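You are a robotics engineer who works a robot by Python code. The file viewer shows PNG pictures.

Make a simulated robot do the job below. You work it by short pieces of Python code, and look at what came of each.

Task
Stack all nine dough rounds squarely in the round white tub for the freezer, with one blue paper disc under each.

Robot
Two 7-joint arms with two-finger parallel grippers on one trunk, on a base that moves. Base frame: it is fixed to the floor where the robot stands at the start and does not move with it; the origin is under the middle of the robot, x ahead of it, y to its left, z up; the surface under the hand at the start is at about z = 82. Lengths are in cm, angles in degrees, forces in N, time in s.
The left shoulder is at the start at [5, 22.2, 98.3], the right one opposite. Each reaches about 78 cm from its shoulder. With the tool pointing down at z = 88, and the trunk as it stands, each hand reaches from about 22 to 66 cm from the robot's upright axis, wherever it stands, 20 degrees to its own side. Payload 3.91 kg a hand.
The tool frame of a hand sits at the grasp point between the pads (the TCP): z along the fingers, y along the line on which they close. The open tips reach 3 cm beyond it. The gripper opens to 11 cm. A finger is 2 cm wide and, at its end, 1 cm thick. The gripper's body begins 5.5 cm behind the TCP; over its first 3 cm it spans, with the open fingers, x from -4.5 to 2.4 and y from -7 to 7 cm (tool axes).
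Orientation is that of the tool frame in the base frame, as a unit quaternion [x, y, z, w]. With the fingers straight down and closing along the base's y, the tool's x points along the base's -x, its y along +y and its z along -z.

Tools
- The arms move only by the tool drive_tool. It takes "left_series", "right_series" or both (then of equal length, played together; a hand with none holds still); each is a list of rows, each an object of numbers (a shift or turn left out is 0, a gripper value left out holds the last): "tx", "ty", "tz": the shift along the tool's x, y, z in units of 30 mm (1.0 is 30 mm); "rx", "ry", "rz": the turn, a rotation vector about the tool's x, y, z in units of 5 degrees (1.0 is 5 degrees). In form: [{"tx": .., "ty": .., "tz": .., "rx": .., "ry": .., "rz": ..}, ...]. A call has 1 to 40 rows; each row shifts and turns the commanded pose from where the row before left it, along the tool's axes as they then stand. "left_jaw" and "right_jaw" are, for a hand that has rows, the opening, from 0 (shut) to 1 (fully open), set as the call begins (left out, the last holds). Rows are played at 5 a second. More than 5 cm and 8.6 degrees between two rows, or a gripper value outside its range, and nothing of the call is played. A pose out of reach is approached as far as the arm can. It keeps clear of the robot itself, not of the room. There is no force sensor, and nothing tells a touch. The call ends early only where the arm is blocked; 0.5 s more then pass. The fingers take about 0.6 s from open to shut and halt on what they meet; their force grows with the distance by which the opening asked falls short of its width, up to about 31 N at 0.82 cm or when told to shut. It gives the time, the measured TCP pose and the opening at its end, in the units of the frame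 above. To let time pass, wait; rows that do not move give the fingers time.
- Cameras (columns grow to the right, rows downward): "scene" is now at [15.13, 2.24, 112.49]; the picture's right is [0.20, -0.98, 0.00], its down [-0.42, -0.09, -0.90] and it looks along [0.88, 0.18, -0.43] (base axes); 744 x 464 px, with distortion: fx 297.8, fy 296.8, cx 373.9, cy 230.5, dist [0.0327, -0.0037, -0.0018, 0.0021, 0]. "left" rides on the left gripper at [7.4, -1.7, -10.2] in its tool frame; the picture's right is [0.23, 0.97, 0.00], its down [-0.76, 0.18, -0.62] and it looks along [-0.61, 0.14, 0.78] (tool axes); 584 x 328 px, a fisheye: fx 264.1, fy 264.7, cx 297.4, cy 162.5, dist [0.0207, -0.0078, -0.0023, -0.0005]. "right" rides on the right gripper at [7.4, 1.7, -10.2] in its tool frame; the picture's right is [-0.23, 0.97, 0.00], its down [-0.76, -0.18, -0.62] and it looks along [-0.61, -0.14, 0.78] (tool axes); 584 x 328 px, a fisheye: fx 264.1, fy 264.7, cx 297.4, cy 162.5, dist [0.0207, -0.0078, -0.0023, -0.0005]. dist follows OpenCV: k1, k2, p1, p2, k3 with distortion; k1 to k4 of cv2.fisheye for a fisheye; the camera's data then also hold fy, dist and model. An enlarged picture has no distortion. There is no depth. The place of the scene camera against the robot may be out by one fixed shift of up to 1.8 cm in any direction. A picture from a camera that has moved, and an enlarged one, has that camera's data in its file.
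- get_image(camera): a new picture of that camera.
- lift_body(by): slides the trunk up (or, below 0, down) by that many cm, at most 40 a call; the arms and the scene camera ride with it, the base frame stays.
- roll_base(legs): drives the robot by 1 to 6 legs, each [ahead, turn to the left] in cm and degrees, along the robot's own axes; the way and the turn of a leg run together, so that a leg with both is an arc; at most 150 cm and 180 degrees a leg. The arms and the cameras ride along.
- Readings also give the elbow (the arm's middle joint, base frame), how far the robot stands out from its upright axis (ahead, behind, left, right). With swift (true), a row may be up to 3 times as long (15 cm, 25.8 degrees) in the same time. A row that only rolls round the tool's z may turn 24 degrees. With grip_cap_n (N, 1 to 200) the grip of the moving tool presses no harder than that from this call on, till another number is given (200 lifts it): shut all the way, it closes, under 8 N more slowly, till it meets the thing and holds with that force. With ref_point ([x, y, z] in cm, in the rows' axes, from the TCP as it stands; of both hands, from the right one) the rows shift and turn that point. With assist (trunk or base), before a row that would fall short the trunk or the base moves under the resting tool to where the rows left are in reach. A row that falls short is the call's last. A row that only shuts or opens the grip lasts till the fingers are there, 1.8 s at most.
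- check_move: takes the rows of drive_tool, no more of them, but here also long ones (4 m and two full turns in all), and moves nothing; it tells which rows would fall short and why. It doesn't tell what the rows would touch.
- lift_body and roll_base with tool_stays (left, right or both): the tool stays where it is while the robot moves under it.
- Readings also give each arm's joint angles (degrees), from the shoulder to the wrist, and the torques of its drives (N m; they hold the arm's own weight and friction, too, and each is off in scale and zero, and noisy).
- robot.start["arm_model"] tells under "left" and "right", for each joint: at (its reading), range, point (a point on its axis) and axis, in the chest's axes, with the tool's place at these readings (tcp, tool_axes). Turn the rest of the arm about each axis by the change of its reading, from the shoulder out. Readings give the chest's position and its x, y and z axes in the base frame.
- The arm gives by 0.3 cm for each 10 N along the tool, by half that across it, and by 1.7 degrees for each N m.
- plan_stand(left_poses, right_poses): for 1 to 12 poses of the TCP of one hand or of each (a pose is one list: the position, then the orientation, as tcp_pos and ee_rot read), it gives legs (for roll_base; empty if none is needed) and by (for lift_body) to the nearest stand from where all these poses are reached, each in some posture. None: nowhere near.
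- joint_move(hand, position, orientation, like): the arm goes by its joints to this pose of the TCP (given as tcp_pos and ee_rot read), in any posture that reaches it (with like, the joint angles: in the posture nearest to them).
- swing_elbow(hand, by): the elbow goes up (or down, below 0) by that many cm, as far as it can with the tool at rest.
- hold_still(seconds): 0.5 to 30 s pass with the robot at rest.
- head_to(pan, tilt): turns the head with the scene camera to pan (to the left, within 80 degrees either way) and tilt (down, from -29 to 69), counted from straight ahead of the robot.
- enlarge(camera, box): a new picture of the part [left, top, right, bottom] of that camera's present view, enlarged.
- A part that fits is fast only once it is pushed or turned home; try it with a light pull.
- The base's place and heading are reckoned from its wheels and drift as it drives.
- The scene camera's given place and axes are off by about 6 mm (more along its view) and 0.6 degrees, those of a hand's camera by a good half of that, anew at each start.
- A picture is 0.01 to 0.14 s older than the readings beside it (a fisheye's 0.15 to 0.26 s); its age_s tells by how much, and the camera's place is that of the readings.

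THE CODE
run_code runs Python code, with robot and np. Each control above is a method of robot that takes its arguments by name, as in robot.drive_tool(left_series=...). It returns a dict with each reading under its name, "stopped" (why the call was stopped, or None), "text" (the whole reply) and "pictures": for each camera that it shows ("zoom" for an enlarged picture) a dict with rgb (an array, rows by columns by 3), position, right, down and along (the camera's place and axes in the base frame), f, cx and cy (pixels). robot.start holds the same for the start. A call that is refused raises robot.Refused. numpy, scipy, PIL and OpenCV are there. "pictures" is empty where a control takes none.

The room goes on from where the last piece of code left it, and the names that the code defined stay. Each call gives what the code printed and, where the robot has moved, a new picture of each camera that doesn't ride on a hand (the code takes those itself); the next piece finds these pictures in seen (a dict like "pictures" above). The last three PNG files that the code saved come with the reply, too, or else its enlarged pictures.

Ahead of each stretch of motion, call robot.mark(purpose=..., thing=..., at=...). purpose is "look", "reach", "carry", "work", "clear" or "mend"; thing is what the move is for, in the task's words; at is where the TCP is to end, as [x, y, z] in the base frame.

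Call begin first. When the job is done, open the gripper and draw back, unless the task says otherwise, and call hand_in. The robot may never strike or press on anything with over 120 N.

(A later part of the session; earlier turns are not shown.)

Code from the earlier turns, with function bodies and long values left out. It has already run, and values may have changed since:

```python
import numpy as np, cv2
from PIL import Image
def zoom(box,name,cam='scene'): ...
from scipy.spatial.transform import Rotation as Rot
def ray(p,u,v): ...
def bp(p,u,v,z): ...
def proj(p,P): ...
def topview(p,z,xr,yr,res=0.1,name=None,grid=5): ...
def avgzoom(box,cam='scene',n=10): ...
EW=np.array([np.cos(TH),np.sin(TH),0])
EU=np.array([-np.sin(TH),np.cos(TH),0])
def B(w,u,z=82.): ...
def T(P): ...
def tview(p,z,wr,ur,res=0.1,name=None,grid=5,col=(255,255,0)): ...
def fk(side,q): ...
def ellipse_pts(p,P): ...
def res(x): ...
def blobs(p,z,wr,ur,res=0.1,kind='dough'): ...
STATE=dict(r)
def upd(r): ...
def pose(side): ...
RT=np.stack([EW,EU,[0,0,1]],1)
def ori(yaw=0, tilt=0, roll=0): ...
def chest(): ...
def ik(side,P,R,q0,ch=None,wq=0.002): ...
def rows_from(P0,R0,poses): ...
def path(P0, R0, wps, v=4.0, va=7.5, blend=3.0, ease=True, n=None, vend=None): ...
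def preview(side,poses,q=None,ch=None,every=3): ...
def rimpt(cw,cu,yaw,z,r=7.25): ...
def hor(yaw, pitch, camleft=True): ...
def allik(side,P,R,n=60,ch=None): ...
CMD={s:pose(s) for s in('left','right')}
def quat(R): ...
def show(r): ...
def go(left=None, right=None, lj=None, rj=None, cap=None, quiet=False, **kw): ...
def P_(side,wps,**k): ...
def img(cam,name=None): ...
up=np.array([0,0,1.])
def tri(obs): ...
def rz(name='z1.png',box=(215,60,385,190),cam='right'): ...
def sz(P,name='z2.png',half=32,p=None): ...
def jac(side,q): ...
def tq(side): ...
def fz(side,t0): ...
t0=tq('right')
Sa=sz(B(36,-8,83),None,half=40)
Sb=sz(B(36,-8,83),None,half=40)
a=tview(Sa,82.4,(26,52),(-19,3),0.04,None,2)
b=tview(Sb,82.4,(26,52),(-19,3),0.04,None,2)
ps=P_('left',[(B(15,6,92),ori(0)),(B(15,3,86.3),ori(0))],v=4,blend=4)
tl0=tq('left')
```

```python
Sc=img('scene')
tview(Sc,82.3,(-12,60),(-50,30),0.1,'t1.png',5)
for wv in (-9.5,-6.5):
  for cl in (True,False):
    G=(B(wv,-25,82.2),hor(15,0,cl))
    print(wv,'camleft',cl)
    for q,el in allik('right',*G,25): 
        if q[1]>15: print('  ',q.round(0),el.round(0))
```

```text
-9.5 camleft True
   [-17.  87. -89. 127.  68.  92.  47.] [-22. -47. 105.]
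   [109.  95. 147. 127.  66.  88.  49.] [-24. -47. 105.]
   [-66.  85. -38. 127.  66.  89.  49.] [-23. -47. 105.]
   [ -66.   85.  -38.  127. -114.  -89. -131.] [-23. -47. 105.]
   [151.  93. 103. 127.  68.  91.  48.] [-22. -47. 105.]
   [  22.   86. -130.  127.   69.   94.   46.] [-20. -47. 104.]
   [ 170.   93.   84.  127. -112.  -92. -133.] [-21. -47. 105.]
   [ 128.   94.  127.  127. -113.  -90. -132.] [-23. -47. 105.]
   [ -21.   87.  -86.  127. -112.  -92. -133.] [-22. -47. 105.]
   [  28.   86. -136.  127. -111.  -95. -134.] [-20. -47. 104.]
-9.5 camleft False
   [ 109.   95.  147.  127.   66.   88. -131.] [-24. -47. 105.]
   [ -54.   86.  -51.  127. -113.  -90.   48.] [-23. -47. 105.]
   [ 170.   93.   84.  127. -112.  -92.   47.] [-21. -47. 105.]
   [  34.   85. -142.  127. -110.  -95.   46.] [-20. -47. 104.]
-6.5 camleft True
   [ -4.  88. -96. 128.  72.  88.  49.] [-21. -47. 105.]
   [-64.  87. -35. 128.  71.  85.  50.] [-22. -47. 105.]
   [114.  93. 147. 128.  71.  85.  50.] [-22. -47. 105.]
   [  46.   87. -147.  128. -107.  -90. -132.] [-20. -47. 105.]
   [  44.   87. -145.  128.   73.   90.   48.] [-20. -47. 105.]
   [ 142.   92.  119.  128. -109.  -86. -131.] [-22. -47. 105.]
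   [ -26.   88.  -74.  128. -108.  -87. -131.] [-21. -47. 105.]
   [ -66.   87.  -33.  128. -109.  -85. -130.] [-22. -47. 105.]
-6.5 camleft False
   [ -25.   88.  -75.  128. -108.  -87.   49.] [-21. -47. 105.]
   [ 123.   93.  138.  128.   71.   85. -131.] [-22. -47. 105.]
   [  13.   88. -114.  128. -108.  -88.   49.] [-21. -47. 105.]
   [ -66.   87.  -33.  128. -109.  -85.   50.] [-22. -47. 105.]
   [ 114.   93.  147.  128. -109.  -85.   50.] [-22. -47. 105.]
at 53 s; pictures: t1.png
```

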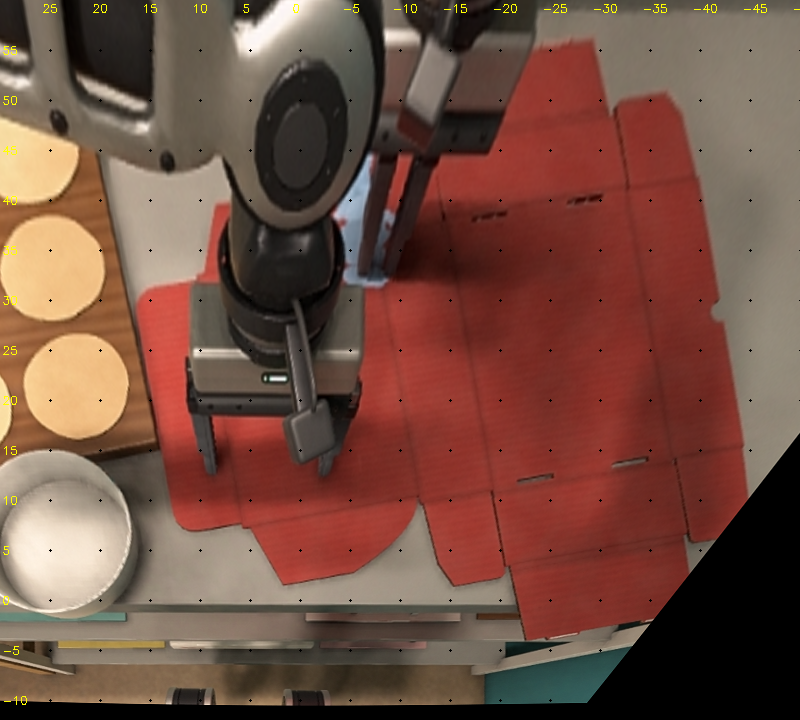

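```python
P0,R0=CMD['right']
for cl in (True,False):
    Rg=hor(15,0,cl); Pg=B(-8,-24.5,82.25); Pp=Pg-6.5*Rg[:,2]
    mid=Rot.from_matrix(R0)*Rot.from_rotvec(Rot.from_matrix(R0.T@Rg).as_rotvec()*0.1)
    wps=[(P0+6*up,R0),(Pp+12*up+4*EW-3*EU,Rg),(Pp,Rg),(Pg,Rg),(Pg+6*up,Rg),(Pg+6*up-27*EU+5*EW,hor(7,0,cl))]
    print('camleft',cl,robot.check_move(right_series=rows_from(P0,R0,wps))['text'])
    q=preview('right',path(P0,R0,wps),every=3)
```

```text
camleft True right hand would fall short: row 2, 3, 4, 5, 6 (row 2: joint 4 at its end (1 is at the shoulder); short by 23.0 cm and 53.0 degrees; another posture of the arm reaches the last pose; with assist the robot looks for a place from which the rows are in reach)
0 [33.5 -7.8 86.6] [  93.   14. -103.   50.  -80.   82. -145.] 0.0 elbow [  9. -23. 109.]
3 [ 28.6 -10.1  91.6] [  99.   34. -100.   82.  -81.   76. -127.] 0.0 elbow [  5. -32. 112.]
6 [ 20.  -14.3  92.2] [  99.   62.  -99.  118.  -93.   59. -105.] 0.0 elbow [ -5. -43. 110.]
9 [ 11.4 -18.5  92.8] [  95.   93. -101.  142. -109.   40.  -94.] 0.0 elbow [-20. -47. 108.]
10 [  8.6 -19.9  93. ] [  93.  104. -103.  144. -105.   31. -101.] 1.51 elbow [-26. -47. 107.]
11 [  5.7 -21.4  93.2] [  95.  116. -111.  144.  -89.   23. -123.] 3.07 elbow [-32. -45. 106.]
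12 [  2.9 -22.8  93.4] [ 111.  135. -124.  144.  -75.   32. -146.] 3.79 elbow [-39. -39. 100.]
13 [ -0.  -24.2  93.6] [ 103.  147. -123.  144.  -53.   31. -172.] 3.7 elbow [-44. -35. 101.]
14 [ -2.9 -25.6  93.8] [ 101.  147. -121.  144.  -46.   28. -172.] 4.97 elbow [-44. -35. 102.]
15 [ -5.7 -27.   93.9] [  99.  147. -120.  144.  -41.   25. -172.] 8.08 elbow [-44. -35. 103.]
16 [ -8.6 -28.3  94.1] [  98.  147. -119.  144.  -35.   22. -172.] 11.6 elbow [-44. -35. 104.]
17 [-10.7 -28.7  92.6] [  98.  147. -123.  144.  -36.   19. -172.] 14.2 elbow [-44. -35. 103.]
18 [-12.  -27.9  89.2] [  99.  147. -132.  144.  -44.   15. -172.] 15.53 elbow [-44. -35. 103.]
19 [-13.1 -27.   85.7] [ 101.  147. -144.  144.  -55.    8. -172.] 16.55 elbow [-44. -34. 102.]
20 [-13.3 -26.1  82.9] [ 100.  147. -147.  144.  -58.    7. -172.] 16.66 elbow [-44. -34. 102.]
21 [-10.4 -25.2  82.3] [ 102.  147. -147.  144.  -57.    7. -172.] 14.67 elbow [-44. -34. 101.]
22 [ -8.2 -24.6  83.9] [ 105.  147. -147.  144.  -57.    8. -172.] 12.85 elbow [-44. -34. 100.]
23 [ -7.9 -25.   87.1] [ 107.  147. -147.  144.  -56.    8. -172.] 12.33 elbow [-43. -34.  99.]
24 [ -7.4 -27.6  88.2] [ 105.  147. -139.  144.  -49.   10. -172.] 11.89 elbow [-43. -35. 100.]
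25 [ -6.7 -31.5  88.2] [ 102.  147. -133.  143.  -44.    9. -172.] 11.55 elbow [-44. -35. 102.]
26 [ -6.  -35.3  88.2] [ 106.  147. -125.  132.  -37.   23. -172.] 11.06 elbow [-43. -35. 100.]
27 [ -5.3 -39.1  88.2] [ 110.  147. -121.  122.  -34.   34. -172.] 10.06 elbow [-43. -35.  99.]
28 [ -4.6 -43.   88.2] [ 116.  147. -119.  113.  -34.   42. -172.] 8.7 elbow [-42. -35.  97.]
29 [ -3.9 -46.8  88.2] [ 122.  147. -117.  104.  -35.   49. -172.] 7.07 elbow [-40. -35.  95.]
30 [ -3.2 -50.3  88.2] [ 128.  147. -116.   97.  -38.   54. -172.] 5.44 elbow [-39. -35.  93.]
31 [ -3.  -51.5  88.2] [ 130.  147. -116.   94.  -39.   56. -172.] 4.83 elbow [-38. -35.  92.]
camleft False right hand would fall short: row 2, 3, 4, 5, 6 (row 2: joint 4 at its end (1 is at the shoulder); short by 26.9 cm and 71.0 degrees; another posture of the arm reaches the last pose; with assist the robot looks for a place from which the rows are in reach)
0 [33.5 -7.7 86.6] [  93.   14. -103.   50.  -80.   82. -145.] 0.0 elbow [  9. -23. 109.]
3 [29.2 -9.9 91.6] [ 102.   26. -105.   79.  -87.   82. -136.] 0.0 elbow [  7. -29. 113.]
6 [ 21.7 -13.5  92.1] [ 109.   40. -111.  115. -107.   81. -127.] 0.0 elbow [  2. -35. 115.]
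9 [ 14.1 -17.2  92.6] [ 113.   53. -119.  143. -132.   88. -124.] 0.0 elbow [ -2. -40. 115.]
10 [ 11.6 -18.5  92.8] [ 111.   55. -120.  144. -139.   89. -129.] 3.14 elbow [ -3. -41. 114.]
11 [  9.1 -19.7  92.9] [ 106.   58. -120.  144. -149.   89. -134.] 6.66 elbow [ -4. -42. 112.]
12 [  6.6 -20.9  93.1] [ 119.   52. -147.  144. -164.   81. -122.] 9.85 elbow [ -3. -40. 116.]
13 [  4.1 -22.1  93.3] [ 107.   30. -147.  144. -164.  106. -106.] 12.95 elbow [  5. -31. 114.]
14 [  1.6 -23.4  93.5] [ 102.   23. -147.  144. -164.  115. -104.] 15.72 elbow [  7. -28. 112.]
15 [ -0.9 -24.6  93.6] [ 103.   22. -147.  144. -164.  115. -107.] 18.97 elbow [  7. -28. 113.]
16 [ -3.4 -25.8  93.8] [ 104.   20. -147.  144. -164.  115. -111.] 22.52 elbow [  8. -27. 113.]
17 [ -5.9 -27.1  94. ] [ 104.   18. -147.  144. -164.  115. -114.] 26.22 elbow [  8. -26. 114.]
18 [ -8.4 -28.3  94.1] [ 105.   15. -147.  144. -164.  115. -117.] 29.99 elbow [  8. -24. 114.]
19 [-10.5 -28.8  93. ] [ 104.   12. -147.  144. -164.  115. -119.] 32.36 elbow [  9. -23. 113.]
20 [-11.8 -28.   89.7] [  99.   10. -147.  144. -164.  115. -119.] 32.47 elbow [  9. -22. 111.]
21 [-13.  -27.1  86.1] [  94.    8. -147.  144. -164.  115. -119.] 32.31 elbow [  9. -21. 109.]
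22 [-13.4 -26.2  83.1] [  91.    7. -147.  144. -164.  115. -119.] 31.82 elbow [  9. -20. 107.]
23 [-10.8 -25.2  82.3] [  93.    7. -147.  144. -164.  115. -118.] 29.73 elbow [  9. -20. 108.]
24 [ -8.3 -24.6  83.6] [  96.    6. -147.  144. -164.  115. -118.] 27.95 elbow [  9. -20. 110.]
25 [ -7.9 -24.8  86.9] [  99.    7. -147.  144. -164.  115. -118.] 27.92 elbow [  9. -20. 111.]
26 [ -7.5 -27.4  88.2] [ 101.   11. -147.  144. -164.  115. -119.] 29.05 elbow [  9. -22. 112.]
27 [ -6.8 -31.2  88.2] [ 101.   19. -147.  144. -164.  115. -122.] 30.57 elbow [  8. -26. 112.]
28 [ -6.  -35.1  88.2] [ 102.   26. -147.  144. -164.  115. -124.] 32.05 elbow [  7. -30. 112.]
29 [ -5.3 -39.   88.2] [ 103.   32. -147.  144. -164.  115. -127.] 33.49 elbow [  5. -33. 112.]
30 [ -4.6 -42.8  88.2] [ 105.   39. -147.  144. -164.  115. -130.] 34.95 elbow [  3. -35. 112.]
31 [ -3.9 -46.7  88.2] [ 106.   45. -147.  144. -164.  115. -133.] 36.44 elbow [  1. -38. 113.]
32 [ -3.2 -50.2  88.2] [  71.  137.  -97.  105. -164.  -41. -172.] 20.18 elbow [-40. -39. 114.]
33 [ -3.  -51.5  88.2] [  72.  134.  -98.  101. -164.  -43. -172.] 19.93 elbow [-39. -40. 114.]
at 53 s; pictures: scene
```

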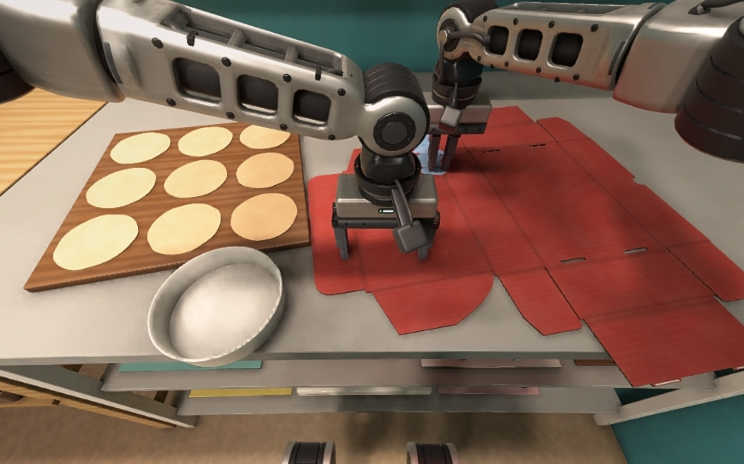

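```python
robot.mark(purpose='clear',thing='blue paper disc',at=B(33.5,-7.75,88).tolist())
r=go(right=P_('right',[(B(33.5,-7.75,88),ori(0))],v=2.5),quiet=True)
robot.mark(purpose='work',thing='red box blank',at=B(7.8,2.4,85.4).tolist())
r=go(left=P_('left',[(B(7.6,2.4,84.95),ori(0))],v=1.5))
print(fz('left',tl0))
R8=img('right','r1.png'); L8=img('left','l1.png')
c,C=chest(); chU=(c+15*up,C)
for cl in (True,False):
    Rg=hor(15,0,cl); Pg=B(-8,-24.5,82.25); Pp=Pg-6.5*Rg[:,2]
    print('camleft',cl)
    for q,el in allik('right',Pp+8*up,Rg,30,chU): 
        if 15<q[1]<80: print('  ',q.round(0),el.round(0))
```

```text
left wuz [ 7.97  2.28 85.44] off [ 0.37 -0.12  0.49] rot [-0.1 -0.5  0.2] w 9.99 q [101.0, 9.0, -108.0, 109.0, 95.0, -72.0, 97.0] elb [  9.  30. 113.]
right wuz [33.51 -7.66 87.92] off [ 0.01  0.09 -0.08] rot [ 0.   0.  -0.1] w 1.42 q [94.0, 14.0, -102.0, 50.0, -80.0, 84.0, -145.0] elb [  9. -23. 110.]
t 56.7 stopped None
[ 5.  -0.9 10.7]
camleft True
   [-19.  74. -92. 108.  66.  98.  52.] [-24. -45. 114.]
   [ -24.   74.  -86.  108. -115.  -97. -127.] [-24. -45. 114.]
   [  -1.   73. -113.  108. -111. -103. -130.] [-21. -45. 113.]
   [  25.   65. -147.  108.   77.  115.   46.] [-16. -44. 110.]
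camleft False
   [  13.   70. -130.  108.   73.  108. -132.] [-19. -45. 112.]
   [   1.   73. -116.  108. -110. -104.   50.] [-21. -45. 113.]
   [ -15.   74.  -97.  108.   67.   99. -128.] [-23. -45. 114.]
   [  25.   65. -147.  108. -103. -115.   46.] [-16. -44. 110.]
   [ -37.   74.  -71.  108.   63.   94. -126.] [-26. -45. 115.]
   [ -66.   65.  -34.  108.   53.   82. -119.] [-32. -44. 116.]
   [ -31.   74.  -78.  108. -116.  -95.   53.] [-25. -45. 114.]
at 57 s; pictures: scene, r1.png, l1.png
```

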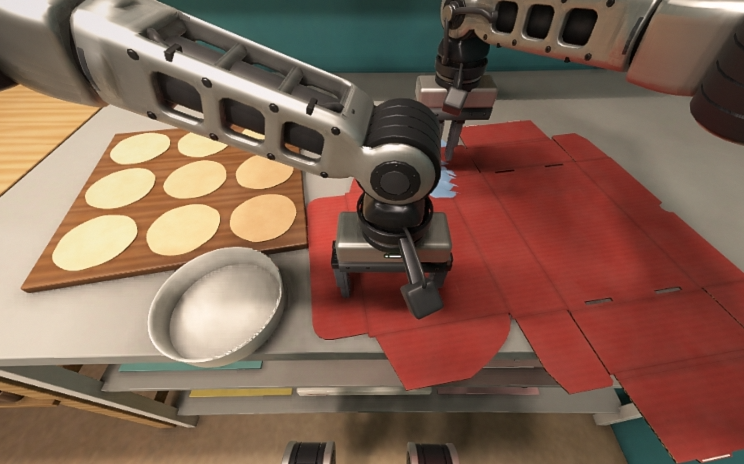

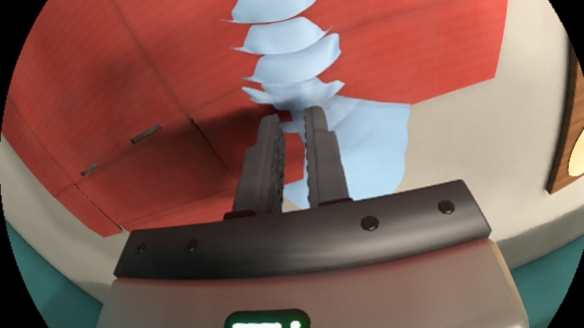

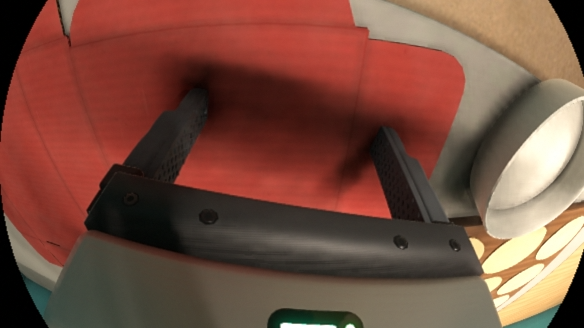

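```python
robot.mark(purpose='reach',thing='red box blank',at=B(-8,-24.5,82.25).tolist())
r=upd(robot.lift_body(by=14))
for s in CMD: CMD[s]=pose(s)
show(r); print(T(chest()[0]))
Sd=img('scene')
tview(Sd,82.3,(-16,55),(-50,30),0.1,'t1.png',5)
q0=np.array(STATE['right_joint angles'],float)
def jpath(side,q0,q1,n=10):
    c,C=chest()
    for s in np.linspace(0,1,n):
        p,R,pts=fk(side,q0+(np.array(q1)-q0)*s); print(T(c+C@p).round(0),'wr',T(c+C@pts[5]).round(0),'el',T(c+C@pts[3]).round(0))
for cl,qq in ((True,[-10,74,-100,108,-113,-100,-128]),(False,[-10,74,-100,108,-113,-100,52]),(True,[-10,74,-100,108,67,100,52]),(False,[-10,74,-100,108,67,100,-128])):
    Rg=hor(15,0,cl); Pg=B(-8,-24.5,82.25); Pp=Pg-6.5*Rg[:,2]
    q,e,el=ik('right',Pp+8*up,Rg,qq); print(cl,q.round(0),e); jpath('right',q0,q,7)
```

```text
left wuz [ 7.78  2.36 98.89] off [0. 0. 0.] rot [0. 0. 0.] w 9.98 q [100.0, 9.0, -108.0, 109.0, 95.0, -72.0, 98.0] elb [  9.  30. 127.]
right wuz [ 33.7   -7.61 101.88] off [0. 0. 0.] rot [0. 0. 0.] w 1.42 q [94.0, 13.0, -103.0, 50.0, -80.0, 84.0, -145.0] elb [  9. -23. 124.]
t 59.0 stopped None
[-25.074281     4.89736462 122.11      ]
True [ -11.   76. -101.  110. -113. -100. -130.] 4.665733976255932e-05
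[ 34.  -8. 102.] wr [ 34.  -8. 121.] el [  9. -23. 124.]
[32. -8. 86.] wr [ 29. -13. 104.] el [  7. -28. 115.]
[25. -9. 75.] wr [ 19. -18.  91.] el [  1. -33. 108.]
[ 15. -11.  71.] wr [  6. -22.  83.] el [ -6. -37. 105.]
[  4. -14.  72.] wr [ -9. -26.  80.] el [-13. -41. 105.]
[ -6. -20.  80.] wr [-22. -29.  83.] el [-19. -44. 108.]
[-14. -26.  90.] wr [-33. -31.  90.] el [-23. -46. 113.]
False [ -11.   76. -101.  110. -113. -100.   50.] 4.6514098347109755e-05
[ 34.  -8. 102.] wr [ 34.  -8. 121.] el [  9. -23. 124.]
[32. -8. 86.] wr [ 29. -13. 104.] el [  7. -28. 115.]
[25. -9. 75.] wr [ 19. -18.  91.] el [  1. -33. 108.]
[ 15. -11.  71.] wr [  6. -22.  83.] el [ -6. -37. 105.]
[  4. -14.  72.] wr [ -9. -26.  80.] el [-13. -41. 105.]
[ -6. -20.  80.] wr [-22. -29.  83.] el [-19. -44. 108.]
[-14. -26.  90.] wr [-33. -31.  90.] el [-23. -46. 113.]
True [ -11.   76. -101.  110.   67.  100.   50.] 4.6826599331284595e-05
[ 34.  -8. 102.] wr [ 34.  -8. 121.] el [  9. -23. 124.]
[19. -7. 90.] wr [ 29. -13. 104.] el [  7. -28. 115.]
[ 5. -6. 87.] wr [ 19. -18.  91.] el [  1. -33. 108.]
[-4. -8. 90.] wr [  6. -22.  83.] el [ -6. -37. 105.]
[ -7. -12.  92.] wr [ -9. -26.  80.] el [-13. -41. 105.]
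[-10. -18.  92.] wr [-22. -29.  83.] el [-19. -44. 108.]
[-14. -26.  90.] wr [-33. -31.  90.] el [-23. -46. 113.]
False [ -11.   76. -101.  110.   67.  100. -130.] 4.6683277286846296e-05
[ 34.  -8. 102.] wr [ 34.  -8. 121.] el [  9. -23. 124.]
[19. -7. 90.] wr [ 29. -13. 104.] el [  7. -28. 115.]
[ 5. -6. 87.] wr [ 19. -18.  91.] el [  1. -33. 108.]
[-4. -8. 90.] wr [  6. -22.  83.] el [ -6. -37. 105.]
[ -7. -12.  92.] wr [ -9. -26.  80.] el [-13. -41. 105.]
[-10. -18.  92.] wr [-22. -29.  83.] el [-19. -44. 108.]
[-14. -26.  90.] wr [-33. -31.  90.] el [-23. -46. 113.]
at 59 s; pictures: scene, t1.png
```

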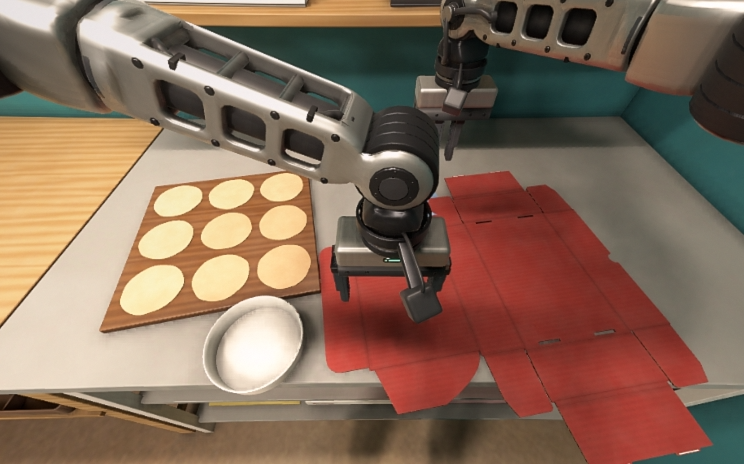

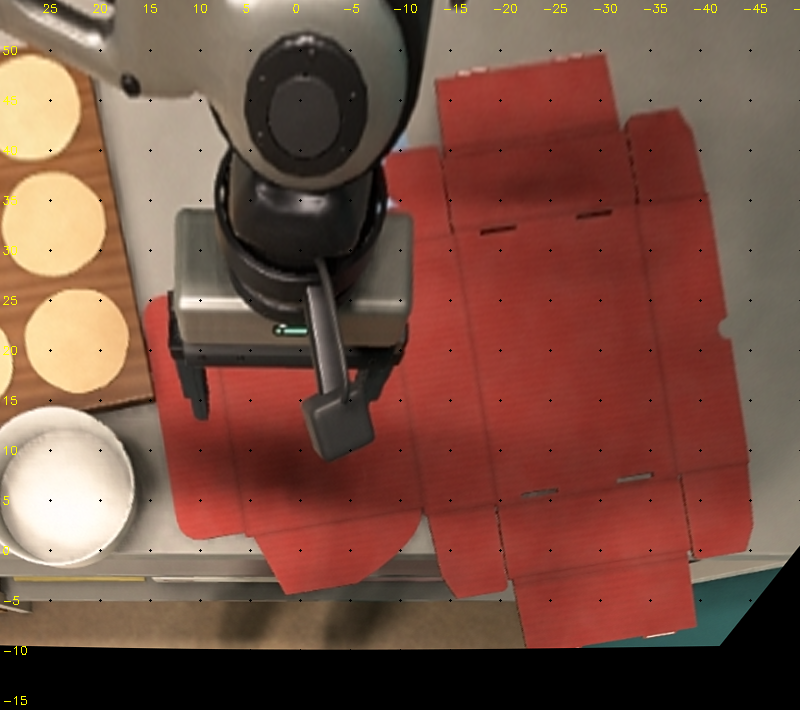

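```python
P0,R0=CMD['right']
def slerp(Ra,Rb,s): return Ra@Rot.from_rotvec(Rot.from_matrix(Ra.T@Rb).as_rotvec()*s).as_matrix()
cands={}
for cl in (False,True):
  for uu in (-30,-38):
    for yw in (15,40):
        Rg=hor(15,0,cl); Pg=B(-8,-24.5,82.25); Pp=Pg-6.5*Rg[:,2]; Rb=hor(yw,10,cl)
        wps=[(B(10,uu,101),slerp(R0,Rb,0.55)),(B(-11,uu+2,96),Rb),(Pp+4*up,Rg),(Pp,Rg)]
        ps=path(P0,R0,wps,v=4,blend=4)
        t=robot.check_move(right_series=rows_from(P0,R0,ps+[(Pg,Rg),(Pg+6*up,Rg),(Pg+6*up-27*EU+5*EW,hor(7,0,cl))]))['text']
        print(cl,uu,yw,len(ps),t[:200]); cands[(cl,uu,yw)]=ps
```

```text
False -30 15 22 right hand would fall short: row 10, 11, 12, 13, 14, 15, 16, 17, 18, 19, 20, 21, 22, 23, 24, 25 (row 10: joint 4 at its end (1 is at the shoulder); short by 2.2 cm and 5.0 degrees; another posture of 
False -30 40 26 right hand would fall short: row 13, 14, 15, 16, 17, 18, 19, 20, 21, 22, 23, 24, 25, 26, 27, 28, 29 (row 13: joint 4, 5, 7 at its end (1 is at the shoulder); short by 2.2 cm and 6.0 degrees; another p
False -38 15 24 right hand would fall short: row 12, 13, 14, 15, 16, 17, 18, 19, 20, 21, 22, 23, 24, 25, 26, 27 (row 12: joint 5, 7 at its end (1 is at the shoulder); short by 1.2 cm and 3.0 degrees; another posture 
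False -38 40 26 right hand would fall short: row 13, 14, 15, 16, 17, 18, 19, 20, 21, 22, 23, 24, 25, 26, 27, 28, 29 (row 13: joint 5, 7 at its end (1 is at the shoulder); short by 1.4 cm and 4.0 degrees; another post
True -30 15 20 right hand would fall short: row 14, 15, 16, 17, 18, 19, 20, 21, 22, 23 (row 14: the arm would meet the robot's body; short by 1.1 cm and 2.0 degrees; another posture of the arm reaches the last pose;
True -30 40 20 right hand would fall short: row 14, 15, 16, 17, 18, 19, 20, 21, 22, 23 (row 14: the arm would meet the robot's body; short by 0.8 cm and 2.0 degrees; another posture of the arm reaches the last pose;
True -38 15 23 right hand would fall short: row 17, 18, 19, 20, 21, 22, 23, 24, 25, 26 (row 17: the arm would meet the robot's body; short by 1.4 cm and 3.0 degrees; another posture of the arm reaches the last pose;
True -38 40 22 right hand would fall short: row 17, 18, 19, 20, 21, 22, 23, 24, 25 (row 17: joint 6, 7 at its end (1 is at the shoulder); short by 0.9 cm and 2.0 degrees; another posture of the arm reaches the last
at 59 s; pictures: scene
```

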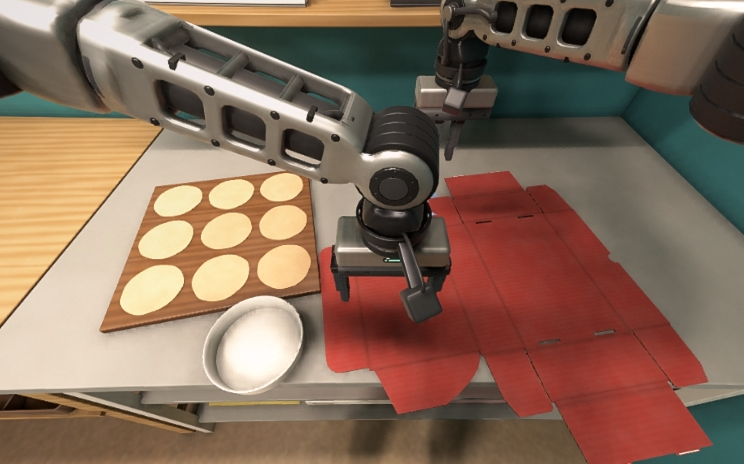

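```python
from scipy.interpolate import PchipInterpolator
def jposes(side,qs,v=4.0,va=7.5):
    c,C=chest(); qs=np.array(qs,float); d=np.r_[0,np.cumsum(np.linalg.norm(np.diff(qs,axis=0),axis=1))]
    f=PchipInterpolator(d,qs); out=[]
    for s in np.linspace(0,d[-1],25)[1:]:
        p,R,pts=fk(side,f(s)); U,_,Vt=np.linalg.svd(C@R); out.append((c+C@p,U@Vt,c+C@pts[5],c+C@pts[3]))
    return out
opts={}
for nm,cl,via in (('A',False,[[88,65,-100,92,-45,60,-140],[40,80,-100,112,25,65,-135]]),('B',True,[[88,65,-100,92,-92,40,-140],[40,80,-100,112,-105,-45,-135]]),('C',False,[[88,65,-100,92,-92,40,-70],[40,80,-100,112,-105,-45,10]]),('D',True,[[88,65,-100,92,-45,60,-70],[40,80,-100,112,25,65,10]])):
    Rg=hor(15,0,cl); Pg=B(-8,-24.5,82.25); Pp=Pg-6.5*Rg[:,2]
    qq={'A':[-10,74,-100,108,67,100,-128],'B':[-10,74,-100,108,-113,-100,-128],'C':[-10,74,-100,108,-113,-100,52],'D':[-10,74,-100,108,67,100,52]}[nm]
    q2,e,el=ik('right',Pp+8*up,Rg,qq)
    jp=jposes('right',[q0]+via+[q2])
    wps=[(a,b) for a,b,_,_ in jp]+[(Pp,Rg)]
    ps=path(P0,R0,wps,v=4,blend=2)
    t=robot.check_move(right_series=rows_from(P0,R0,ps+[(Pg,Rg),(Pg+6*up,Rg),(Pg+6*up-27*EU+5*EW,hor(7,0,cl))]))['text']
    print(nm,len(ps),t[:260]); opts[nm]=ps
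    for a,b,w_,e_ in jp[1::3]: print('   ',T(a).round(0),'wr',T(w_).round(0),'el',T(e_).round(0))
```

```text
A 37 every row is in reach
    [ 32. -14. 101.] wr [ 32. -18. 120.] el [  6. -31. 123.]
    [ 27. -19. 101.] wr [ 25. -29. 118.] el [ -1. -40. 122.]
    [ 20. -19. 102.] wr [ 20. -33. 115.] el [ -6. -44. 121.]
    [ 12. -16. 102.] wr [ 14. -33. 108.] el [-10. -45. 119.]
    [  5. -14. 101.] wr [  5. -33. 100.] el [-14. -46. 118.]
    [  1. -16.  98.] wr [ -5. -33.  93.] el [-16. -46. 116.]
    [ -3. -19.  94.] wr [-16. -33.  90.] el [-19. -46. 115.]
    [-11. -24.  91.] wr [-28. -32.  89.] el [-21. -46. 114.]
B 25 every row is in reach
    [ 34. -17. 101.] wr [ 32. -18. 120.] el [  6. -31. 123.]
    [ 32. -26. 100.] wr [ 25. -29. 117.] el [ -1. -40. 122.]
    [ 30. -27. 100.] wr [ 19. -33. 115.] el [ -7. -44. 121.]
    [ 27. -25.  98.] wr [ 13. -33. 108.] el [-10. -45. 119.]
    [ 20. -23.  95.] wr [  5. -33. 100.] el [-14. -46. 118.]
    [ 12. -23.  92.] wr [ -4. -33.  94.] el [-16. -46. 116.]
    [  2. -24.  90.] wr [-14. -33.  90.] el [-18. -46. 115.]
    [-10. -26.  90.] wr [-28. -32.  89.] el [-21. -46. 114.]
Traceback (most recent call last):
  File "code43", line 17, in <module>
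    t=robot.check_move(right_series=rows_from(P0,R0,ps+[(Pg,Rg),(Pg+6*up,Rg),(Pg+6*up-27*EU+5*EW,hor(7,0,cl))]))['text']
      ~~~~~~~~~~~~~~~~^^^^^^^^^^^^^^^^^^^^^^^^^^^^^^^^^^^^^^^^^^^^^^^^^^^^^^^^^^^^^^^^^^^^^^^^^^^^^^^^^^^^^^^^^^
Refused: the rows must be a list of 1 to 40 entries
at 59 s; pictures: scene
```

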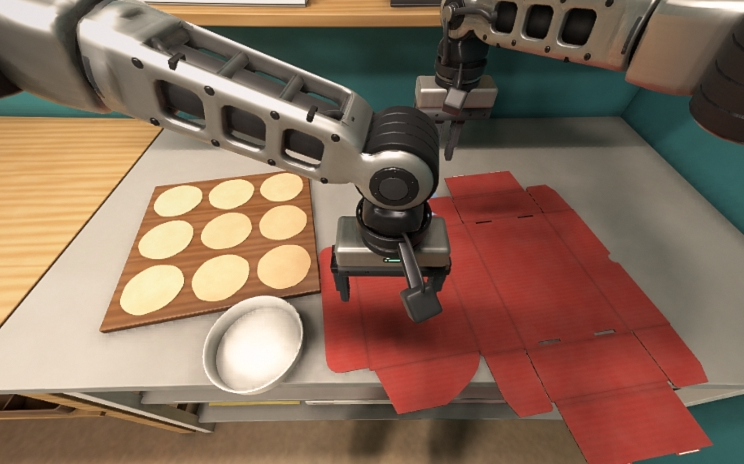

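```python
Rg=hor(15,0,True); Pg=B(-8,-24.5,82.25); Pp=Pg-6.5*Rg[:,2]
q2,e,el=ik('right',Pp+11.5*up,Rg,[-10,78,-100,115,-113,-100,-128]); print(q2.round(0))
jp=jposes('right',[q0,[88,65,-100,92,-92,40,-140],[46,84,-100,118,-105,-45,-135],q2])
for a,b,w_,e_ in jp[1::2]:
    low=min((a+b@np.array([x,y,z]))[2] for x in(-4.5,2.4) for y in(-7,7) for z in(-5.5,-8.5))
    print('   ',T(a).round(0),'wr',T(w_).round(0),'el',T(e_).round(0),'body low',round(low,1))
ps=path(P0,R0,[(a,b) for a,b,_,_ in jp]+[(Pp+0.3*up,Rg)],v=4,blend=1.5)
t=robot.check_move(right_series=rows_from(P0,R0,ps+[(Pg,Rg),(Pg+8*up,Rg),(Pg+6*up-27*EU+5*EW,hor(7,0,True))]))['text']; print(len(ps),t)
print([T(p[0]).round(1).tolist() for p in ps[-7:]])
if t.startswith('every'):
    r=go(right=ps,rj=4.0)
    R9=img('right','r1.png')
```

```text
[ -12.   81. -102.  117. -116. -100. -132.]
    [ 34. -17. 101.] wr [ 32. -18. 120.] el [  6. -31. 123.] body low 105.5
    [ 33. -23. 100.] wr [ 27. -26. 118.] el [  1. -38. 122.] body low 103.5
    [ 31. -27. 100.] wr [ 23. -31. 117.] el [ -4. -42. 122.] body low 101.8
    [ 30. -27. 101.] wr [ 19. -33. 115.] el [ -7. -44. 121.] body low 100.4
    [ 28. -26. 100.] wr [ 15. -33. 111.] el [-10. -45. 120.] body low 98.1
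    [ 24. -23. 100.] wr [ 10. -33. 107.] el [-13. -46. 119.] body low 95.4
    [ 19. -22.  99.] wr [  4. -33. 103.] el [-15. -47. 119.] body low 93.2
    [ 15. -22.  98.] wr [ -1. -33.  99.] el [-17. -47. 119.] body low 91.4
    [ 10. -23.  97.] wr [ -6. -32.  95.] el [-18. -47. 118.] body low 88.9
    [  3. -24.  95.] wr [-14. -32.  93.] el [-19. -47. 117.] body low 86.5
    [ -5. -25.  93.] wr [-23. -32.  92.] el [-20. -47. 116.] body low 85.4
    [-14. -26.  94.] wr [-33. -31.  94.] el [-22. -46. 116.] body low 86.7
27 every row is in reach
[[-5.5, -25.0, 93.4], [-9.3, -25.5, 93.4], [-13.0, -26.0, 93.6], [-14.3, -26.2, 91.2], [-14.3, -26.2, 87.3], [-14.3, -26.2, 83.8], [-14.3, -26.2, 82.6]]
left wuz [ 7.77  2.37 98.94] off [-0.01  0.    0.05] rot [0. 0. 0.] w 9.98 q [100.0, 9.0, -108.0, 109.0, 94.0, -71.0, 98.0] elb [  9.  30. 127.]
right wuz [-14.29 -26.11  82.58] off [-0.01  0.08  0.03] rot [-0.  -0.   0.3] w 4.01 q [-1.0, 62.0, -112.0, 91.0, -105.0, -105.0, -124.0] elb [-21. -42. 107.]
t 64.8 stopped None
at 65 s; pictures: scene, r1.png
```

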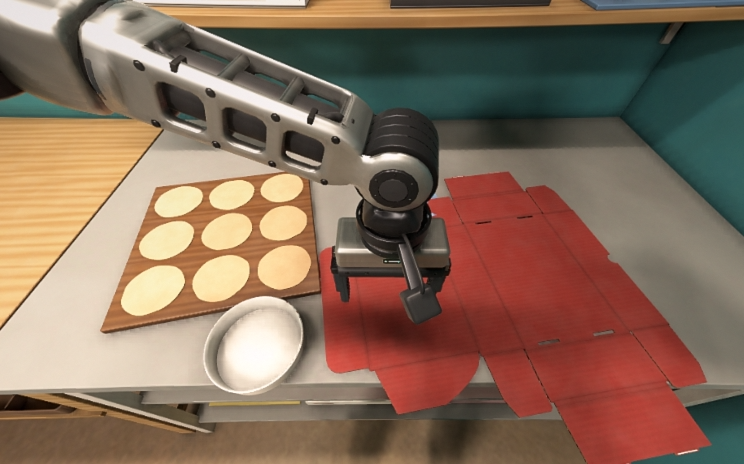

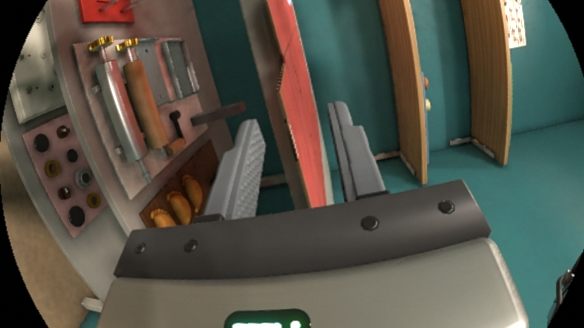

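```python
z=robot.enlarge(camera='right',box=[230,40,370,200])['pictures']['zoom']
im=z['rgb'].copy()
for P in (B(-9.4,-22.7,82.37),B(-7.2,-39.6,82.37),B(-2.4,-21.5,82.37),B(-9.4,-22.7,82.07)):
    u,v=proj(z,P)[0]; cv2.circle(im,(int(u),int(v)),3,(0,255,0),1)
Image.fromarray(im).save('z1.png')
```

```text
at 65 s; pictures: z1.png
```

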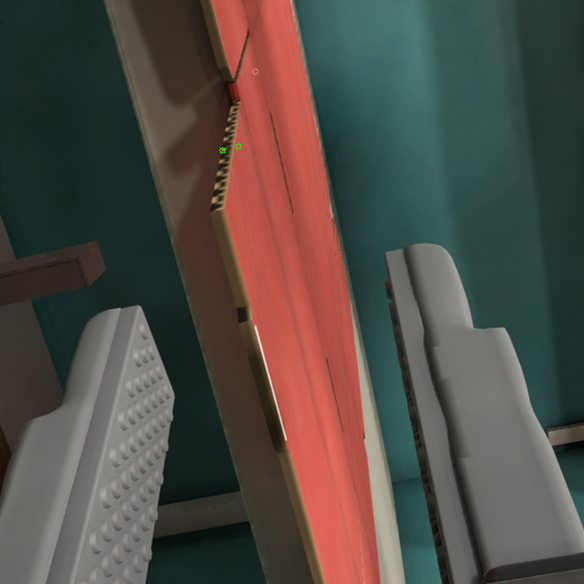

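```python
Pg=B(-8.0,-25.3,82.25)
robot.mark(purpose='reach',thing='red box blank',at=Pg.tolist())
lp=(B(14,14,104),ori(-45,10))
psl=P_('left',[lp],v=3)
print(robot.check_move(left_series=rows_from(*CMD['left'],psl))['text'])
r=go(right=P_('right',[(Pg,Rg)],v=2,n=len(psl)),left=psl,lj=4,quiet=True)
r=go(right=[(Pg,Rg)],rj=0)
tr1=tq('right'); print(tr1)
R9=img('right','r1.png'); L9=img('left','l1.png')
```

```text
every row is in reach
left wuz [ 13.96  14.01 103.89] off [-0.04  0.01 -0.11] rot [-0.2 -0.2 -0.2] w 4.04 q [106.0, 38.0, -107.0, 119.0, 92.0, -69.0, 36.0] elb [  4.  44. 129.]
right wuz [ -8.01 -25.24  82.33] off [-0.01  0.06  0.08] rot [0.2 0.  0.2] w 0.22 q [5.0, 64.0, -108.0, 95.0, -102.0, -95.0, -123.0] elb [-20. -43. 107.]
t 67.4 stopped None
[-0.34  7.58 -1.05  1.26 -0.41 -0.99 -0.04]
at 67 s; pictures: scene, r1.png, l1.png
```

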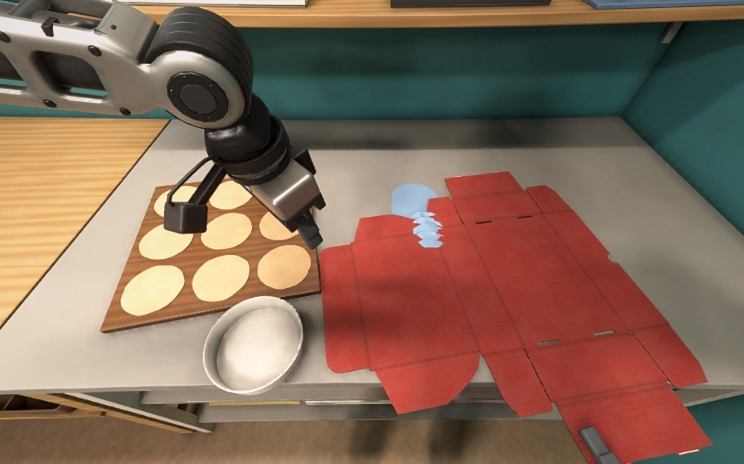

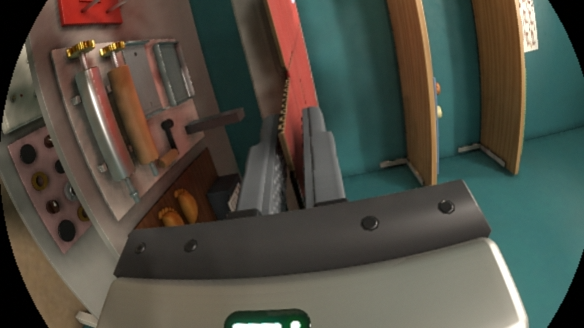

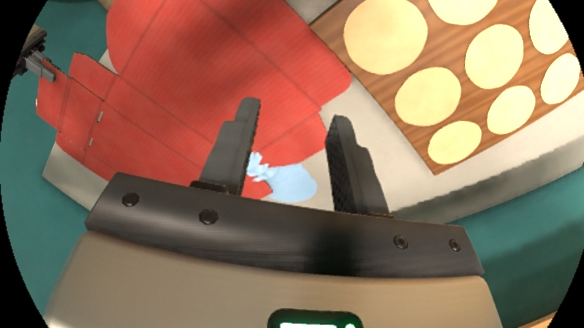

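```python
robot.mark(purpose='carry',thing='red box blank',at=(Pg+2.5*up).tolist())
Se0=sz(B(31,-7,83),None,half=36)
r=go(right=P_('right',[(Pg+2.5*up-0.4*EU,Rg)],v=0.8))
print(tq('right'))
Se1=sz(B(31,-7,83),'z2.png',half=36)
L10=img('left','l1.png'); z1=rz('z1.png',box=(215,120,345,230),cam='left')
```

```text
left wuz [ 13.95  14.   103.88] off [-0.05 -0.   -0.12] rot [-0.1 -0.2 -0.2] w 4.04 q [106.0, 38.0, -107.0, 119.0, 92.0, -69.0, 36.0] elb [  4.  44. 128.]
right wuz [ -8.11 -25.65  84.91] off [-0.11  0.05  0.16] rot [ 0.1 -0.3  0. ] w 0.22 q [5.0, 68.0, -108.0, 101.0, -103.0, -95.0, -125.0] elb [-20. -44. 109.]
t 68.8 stopped None
[-0.5   7.47 -0.73  1.64 -0.42 -1.25 -0.06]
at 69 s; pictures: scene, z2.png, l1.png, z1.png
```

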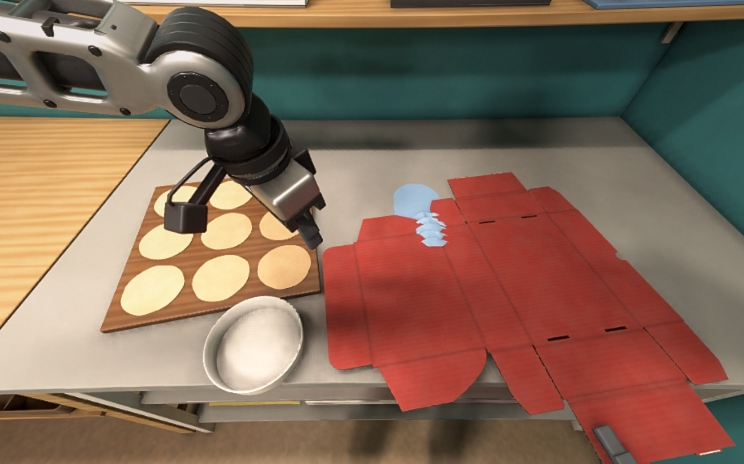

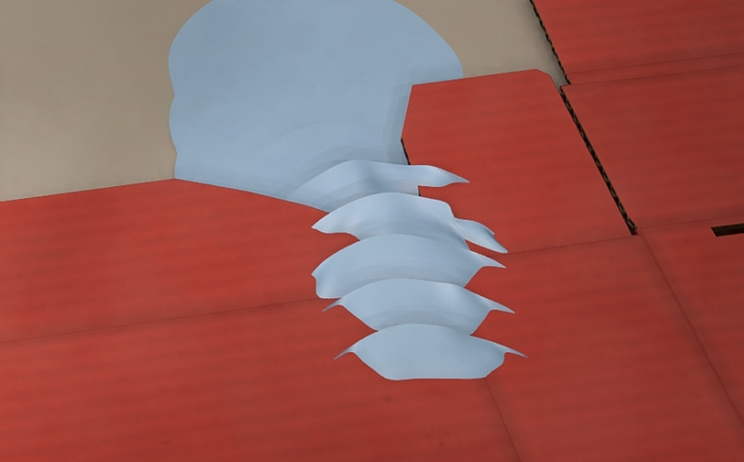

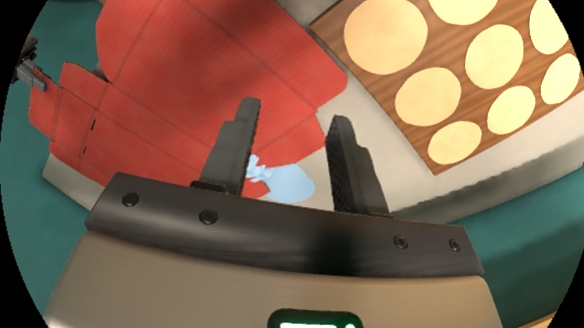

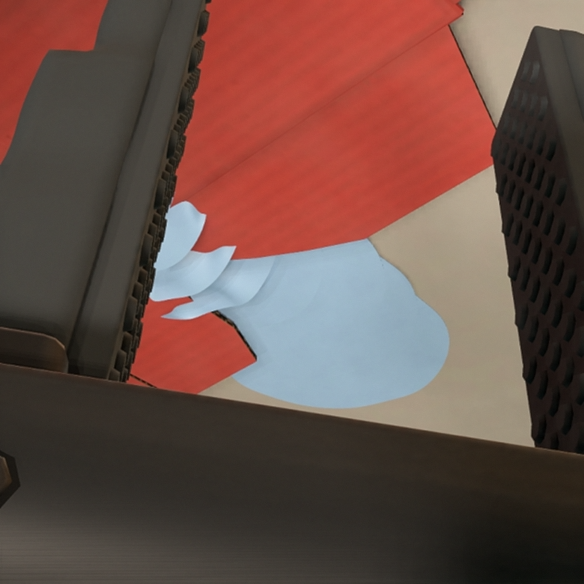

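```python
AX0=np.radians(8.0)
def blankpose(th,psi,phi,piv,dz=0.0,L=1.0):
    # grip pose for chord angle th, blank yawed by psi about the far end, tool pitch phi
    ax=RT@np.array([-np.sin(AX0),np.cos(AX0),0]); P00=B(48.5,-17.3,82.25)
    Rz=Rot.from_euler('z',psi,degrees=True).as_matrix()
    d=Rz@Rot.from_rotvec(ax*np.radians(th)).as_matrix()@(Pg-P00)*L
    return (B(piv[0],piv[1],82.25+dz)+d, Rz@Rot.from_rotvec(ax*np.radians(phi)).as_matrix()@Rg)
arc=[blankpose(8,6,10,(48.5,-18.5)),blankpose(18,11,24,(48.5,-19.5)),blankpose(30,12,40,(48,-19.5)),blankpose(42,10,52,(46,-19.5)),blankpose(55,6,62,(42,-19.5)),blankpose(70,2,68,(36,-19.5)),blankpose(88,0,70,(27,-19.5),2.5)]
for a in arc: print(T(a[0]).round(1),'wrist',T(a[0]-19*a[1][:,2]).round(1))
park=(arc[-1][0]-27*EU-3*EW,Rot.from_euler('z',-8,degrees=True).as_matrix()@arc[-1][1])
print(robot.check_move(right_series=rows_from(*CMD['right'],arc+[park]))['text'])
q=preview('right',path(*CMD['right'],arc+[park]),every=3)
```

```text
[ -6.3 -32.2  90.2] wrist [-23.8 -39.   93.5]
[ -2.8 -37.2  99.9] wrist [-18.3 -45.  107.6]
[  1.6 -36.5 110.8] wrist [-11.2 -43.6 122.9]
[  5.7 -32.7 120.4] wrist [ -4.6 -38.5 135.3]
[ 10.3 -27.5 129. ] wrist [  2.2 -31.9 145.6]
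[ 16.8 -22.9 135.9] wrist [ 10.2 -26.5 153.4]
[ 25.  -19.8 141.8] wrist [ 19.  -23.  159.5]
right hand would fall short: row 4, 5, 6, 7, 8 (row 4: joint 2, 5 at its end (1 is at the shoulder); short by 8.7 cm and 9.0 degrees; no clear posture reaches the last pose from here; it does with the base 20.0 cm ahead and 0.0 to the left; it does with the tool turned by [8.0, -29.0, -3.0] degrees about the base axes; with assist the robot looks for a place from which the rows are in reach)
0 [ -7.8 -26.6  85.5] [   6.   71. -109.  103. -104.  -93. -124.] 0.0 elbow [-20. -45. 111.]
3 [ -5.2 -33.9  93.4] [  10.  102. -102.  117. -112.  -71. -104.] 0.0 elbow [-22. -47. 126.]
6 [ -1.3 -37.  103.5] [   3.  133.  -82.  128. -118.  -54.  -76.] 0.0 elbow [-21. -41. 141.]
9 [  3.  -35.2 114.1] [  26.  147.  -60.  131. -164.  -33.   -5.] 1.06 elbow [-30. -35. 144.]
10 [  4.4 -33.8 117.4] [  22.  147.  -51.  129. -164.  -34.    3.] 3.73 elbow [-28. -35. 145.]
11 [  5.9 -32.4 120.7] [  18.  147.  -44.  125. -164.  -36.   11.] 6.38 elbow [-26. -35. 146.]
12 [  7.4 -30.7 123.7] [  15.  147.  -37.  122. -164.  -38.   18.] 8.83 elbow [-25. -35. 146.]
13 [  9.  -28.9 126.7] [  12.  147.  -31.  117. -164.  -42.   26.] 11.18 elbow [-24. -34. 146.]
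14 [ 10.9 -27.1 129.5] [   9.  147.  -24.  112. -164.  -47.   33.] 13.17 elbow [-22. -34. 147.]
15 [ 13.2 -25.4 132.1] [   6.  147.  -18.  106. -164.  -52.   41.] 14.64 elbow [-21. -34. 147.]
16 [ 15.6 -23.8 134.6] [   2.  147.  -13.   99. -164.  -57.   47.] 16.06 elbow [-19. -34. 147.]
17 [ 18.3 -22.4 137. ] [  -2.  147.   -8.   92. -164.  -62.   53.] 17.2 elbow [-18. -34. 147.]
18 [ 21.3 -21.2 139.1] [  -6.  147.   -4.   85. -164.  -65.   56.] 18.17 elbow [-16. -34. 147.]
19 [ 24.  -20.6 141. ] [ -10.  147.   -0.   79. -164.  -68.   59.] 19.15 elbow [-14. -34. 146.]
20 [ 24.7 -22.7 141.8] [ -13.  147.   -1.   71. -164.  -74.   59.] 18.95 elbow [-13. -34. 146.]
21 [ 24.3 -26.6 141.8] [ -21.  147.   -4.   53. -164.  -87.   59.] 17.67 elbow [-10. -34. 145.]
22 [ 23.9 -30.5 141.8] [ -46.  147.   -6.    2. -164. -115.   59.] 14.44 elbow [ -1. -34. 138.]
23 [ 23.4 -34.3 141.8] [ -45.  147.  -11.    2. -164. -115.   58.] 11.27 elbow [ -1. -34. 138.]
24 [ 23.  -38.2 141.8] [ -44.  147.  -15.    2. -164. -115.   58.] 8.15 elbow [ -2. -34. 139.]
25 [ 22.6 -42.1 141.8] [ -43.  147.  -19.    2. -164. -115.   57.] 5.2 elbow [ -2. -34. 139.]
26 [ 22.2 -45.6 141.8] [ -43.  147.  -22.    2. -164. -114.   57.] 2.99 elbow [ -2. -34. 139.]
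27 [ 22.  -46.8 141.8] [ -43.  147.  -23.    2. -164. -113.   56.] 2.53 elbow [ -2. -34. 139.]
at 69 s; pictures: scene
```

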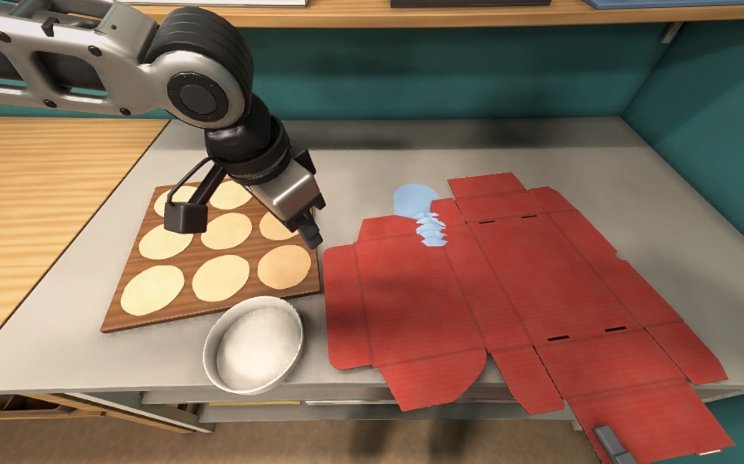

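```python
c,C=chest(); chB=(c-16*EW,C)
arc=[blankpose(8,2,10,(48.5,-18.5)),blankpose(18,4,23,(48.5,-19.)),blankpose(30,5,36,(48,-19.)),blankpose(42,4,46,(46,-19.)),blankpose(55,3,52,(42,-19.)),blankpose(70,1,52,(35,-19.)),blankpose(86,0,50,(25,-19.),2)]
q=np.array(STATE['right_joint angles'],float)
for k in np.linspace(0,16,6): q,e,el=ik('right',*CMD['right'],q,(c-k*EW,C))
print(q.round(0),e)
q=preview('right',path(*CMD['right'],arc),q,chB,every=3)
lp=(B(22,40,100),ori(-60,15))
print(robot.check_move(left_series=rows_from(*CMD['left'],[lp]))['text'])
```

```text
[  22.   67.  -99.   99.  -93.  -72. -119.] 6.202172712231679e-05
0 [ -7.8 -26.2  85.8] [  23.   71.  -99.  103.  -93.  -69. -119.] 0.0 elbow [-32. -45. 111.]
3 [ -5.6 -29.6  96.1] [  33.   97.  -90.  126.  -82.  -36. -117.] 0.0 elbow [-37. -47. 124.]
6 [ -1.7 -30.2 106.8] [  16.  116.  -47.  132.  -47.   -8. -123.] 0.0 elbow [-38. -45. 134.]
9 [  3.  -28.6 117.2] [   3.  134.  -15.  122.  -33.   15. -108.] 0.0 elbow [-35. -39. 143.]
12 [  8.6 -25.9 126.9] [  -8.  146.    5.  100.  -22.   38. -102.] 0.0 elbow [-31. -34. 146.]
15 [ 15.4 -22.3 135.4] [-27. 147.  34.  71. -38.  60. -87.] 0.0 elbow [-23. -33. 144.]
17 [ 20.2 -20.  140.3] [-54. 147.  90.  53. -79.  82. -78.] 1.4 elbow [-15. -32. 138.]
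18 [ 21.1 -19.6 141.2] [-54. 147.  90.  53. -79.  81. -78.] 2.35 elbow [-15. -32. 138.]
every row is in reach
at 69 s; pictures: scene
```

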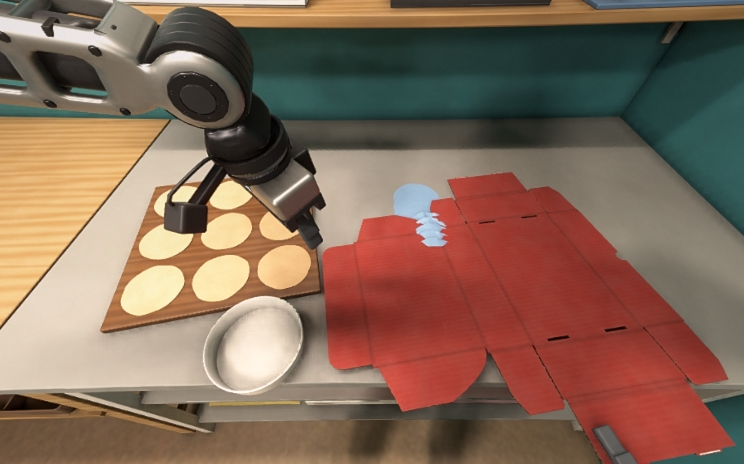

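```python
robot.mark(purpose='clear',thing='red box blank',at=lp[0].tolist())
r=go(left=P_('left',[lp],v=4),quiet=True)
robot.mark(purpose='carry',thing='red box blank',at=arc[-1][0].tolist())
r=upd(robot.roll_base(legs=[[-16,0]],tool_stays='right'))
print(r['stopped'],r['robot x, y, heading'])
show(r)
for s in CMD: CMD[s]=pose(s)
print(T(chest()[0]))
ps=path(*CMD['right'],arc,v=3)
print(len(ps),robot.check_move(right_series=rows_from(*CMD['right'],ps))['text'])
L11=img('left','l1.png')
```

```text
None [-0.38, 5.16, 12.4]
left wuz [ 6.07 40.36 99.9 ] off [-15.93   0.36  -0.1 ] rot [-0.1 -0.  -0.5] w 4.04 q [100.0, 69.0, -110.0, 94.0, 102.0, -67.0, -38.0] elb [-23.  54. 124.]
right wuz [ -7.68 -25.58  84.71] off [ 0.32  0.12 -0.04] rot [-0.   0.4  0.1] w 0.22 q [22.0, 67.0, -99.0, 99.0, -94.0, -72.0, -118.0] elb [-31. -44. 110.]
t 74.8 stopped None
[-40.78035216   5.12937508 122.22      ]
25 right hand would fall short: row 24, 25 (row 24: joint 2 at its end (1 is at the shoulder); short by 2.0 cm and 1.0 degrees; another posture of the arm reaches the last pose; with assist the robot looks for a place from which the rows are in reach)
at 75 s; pictures: scene, l1.png
```

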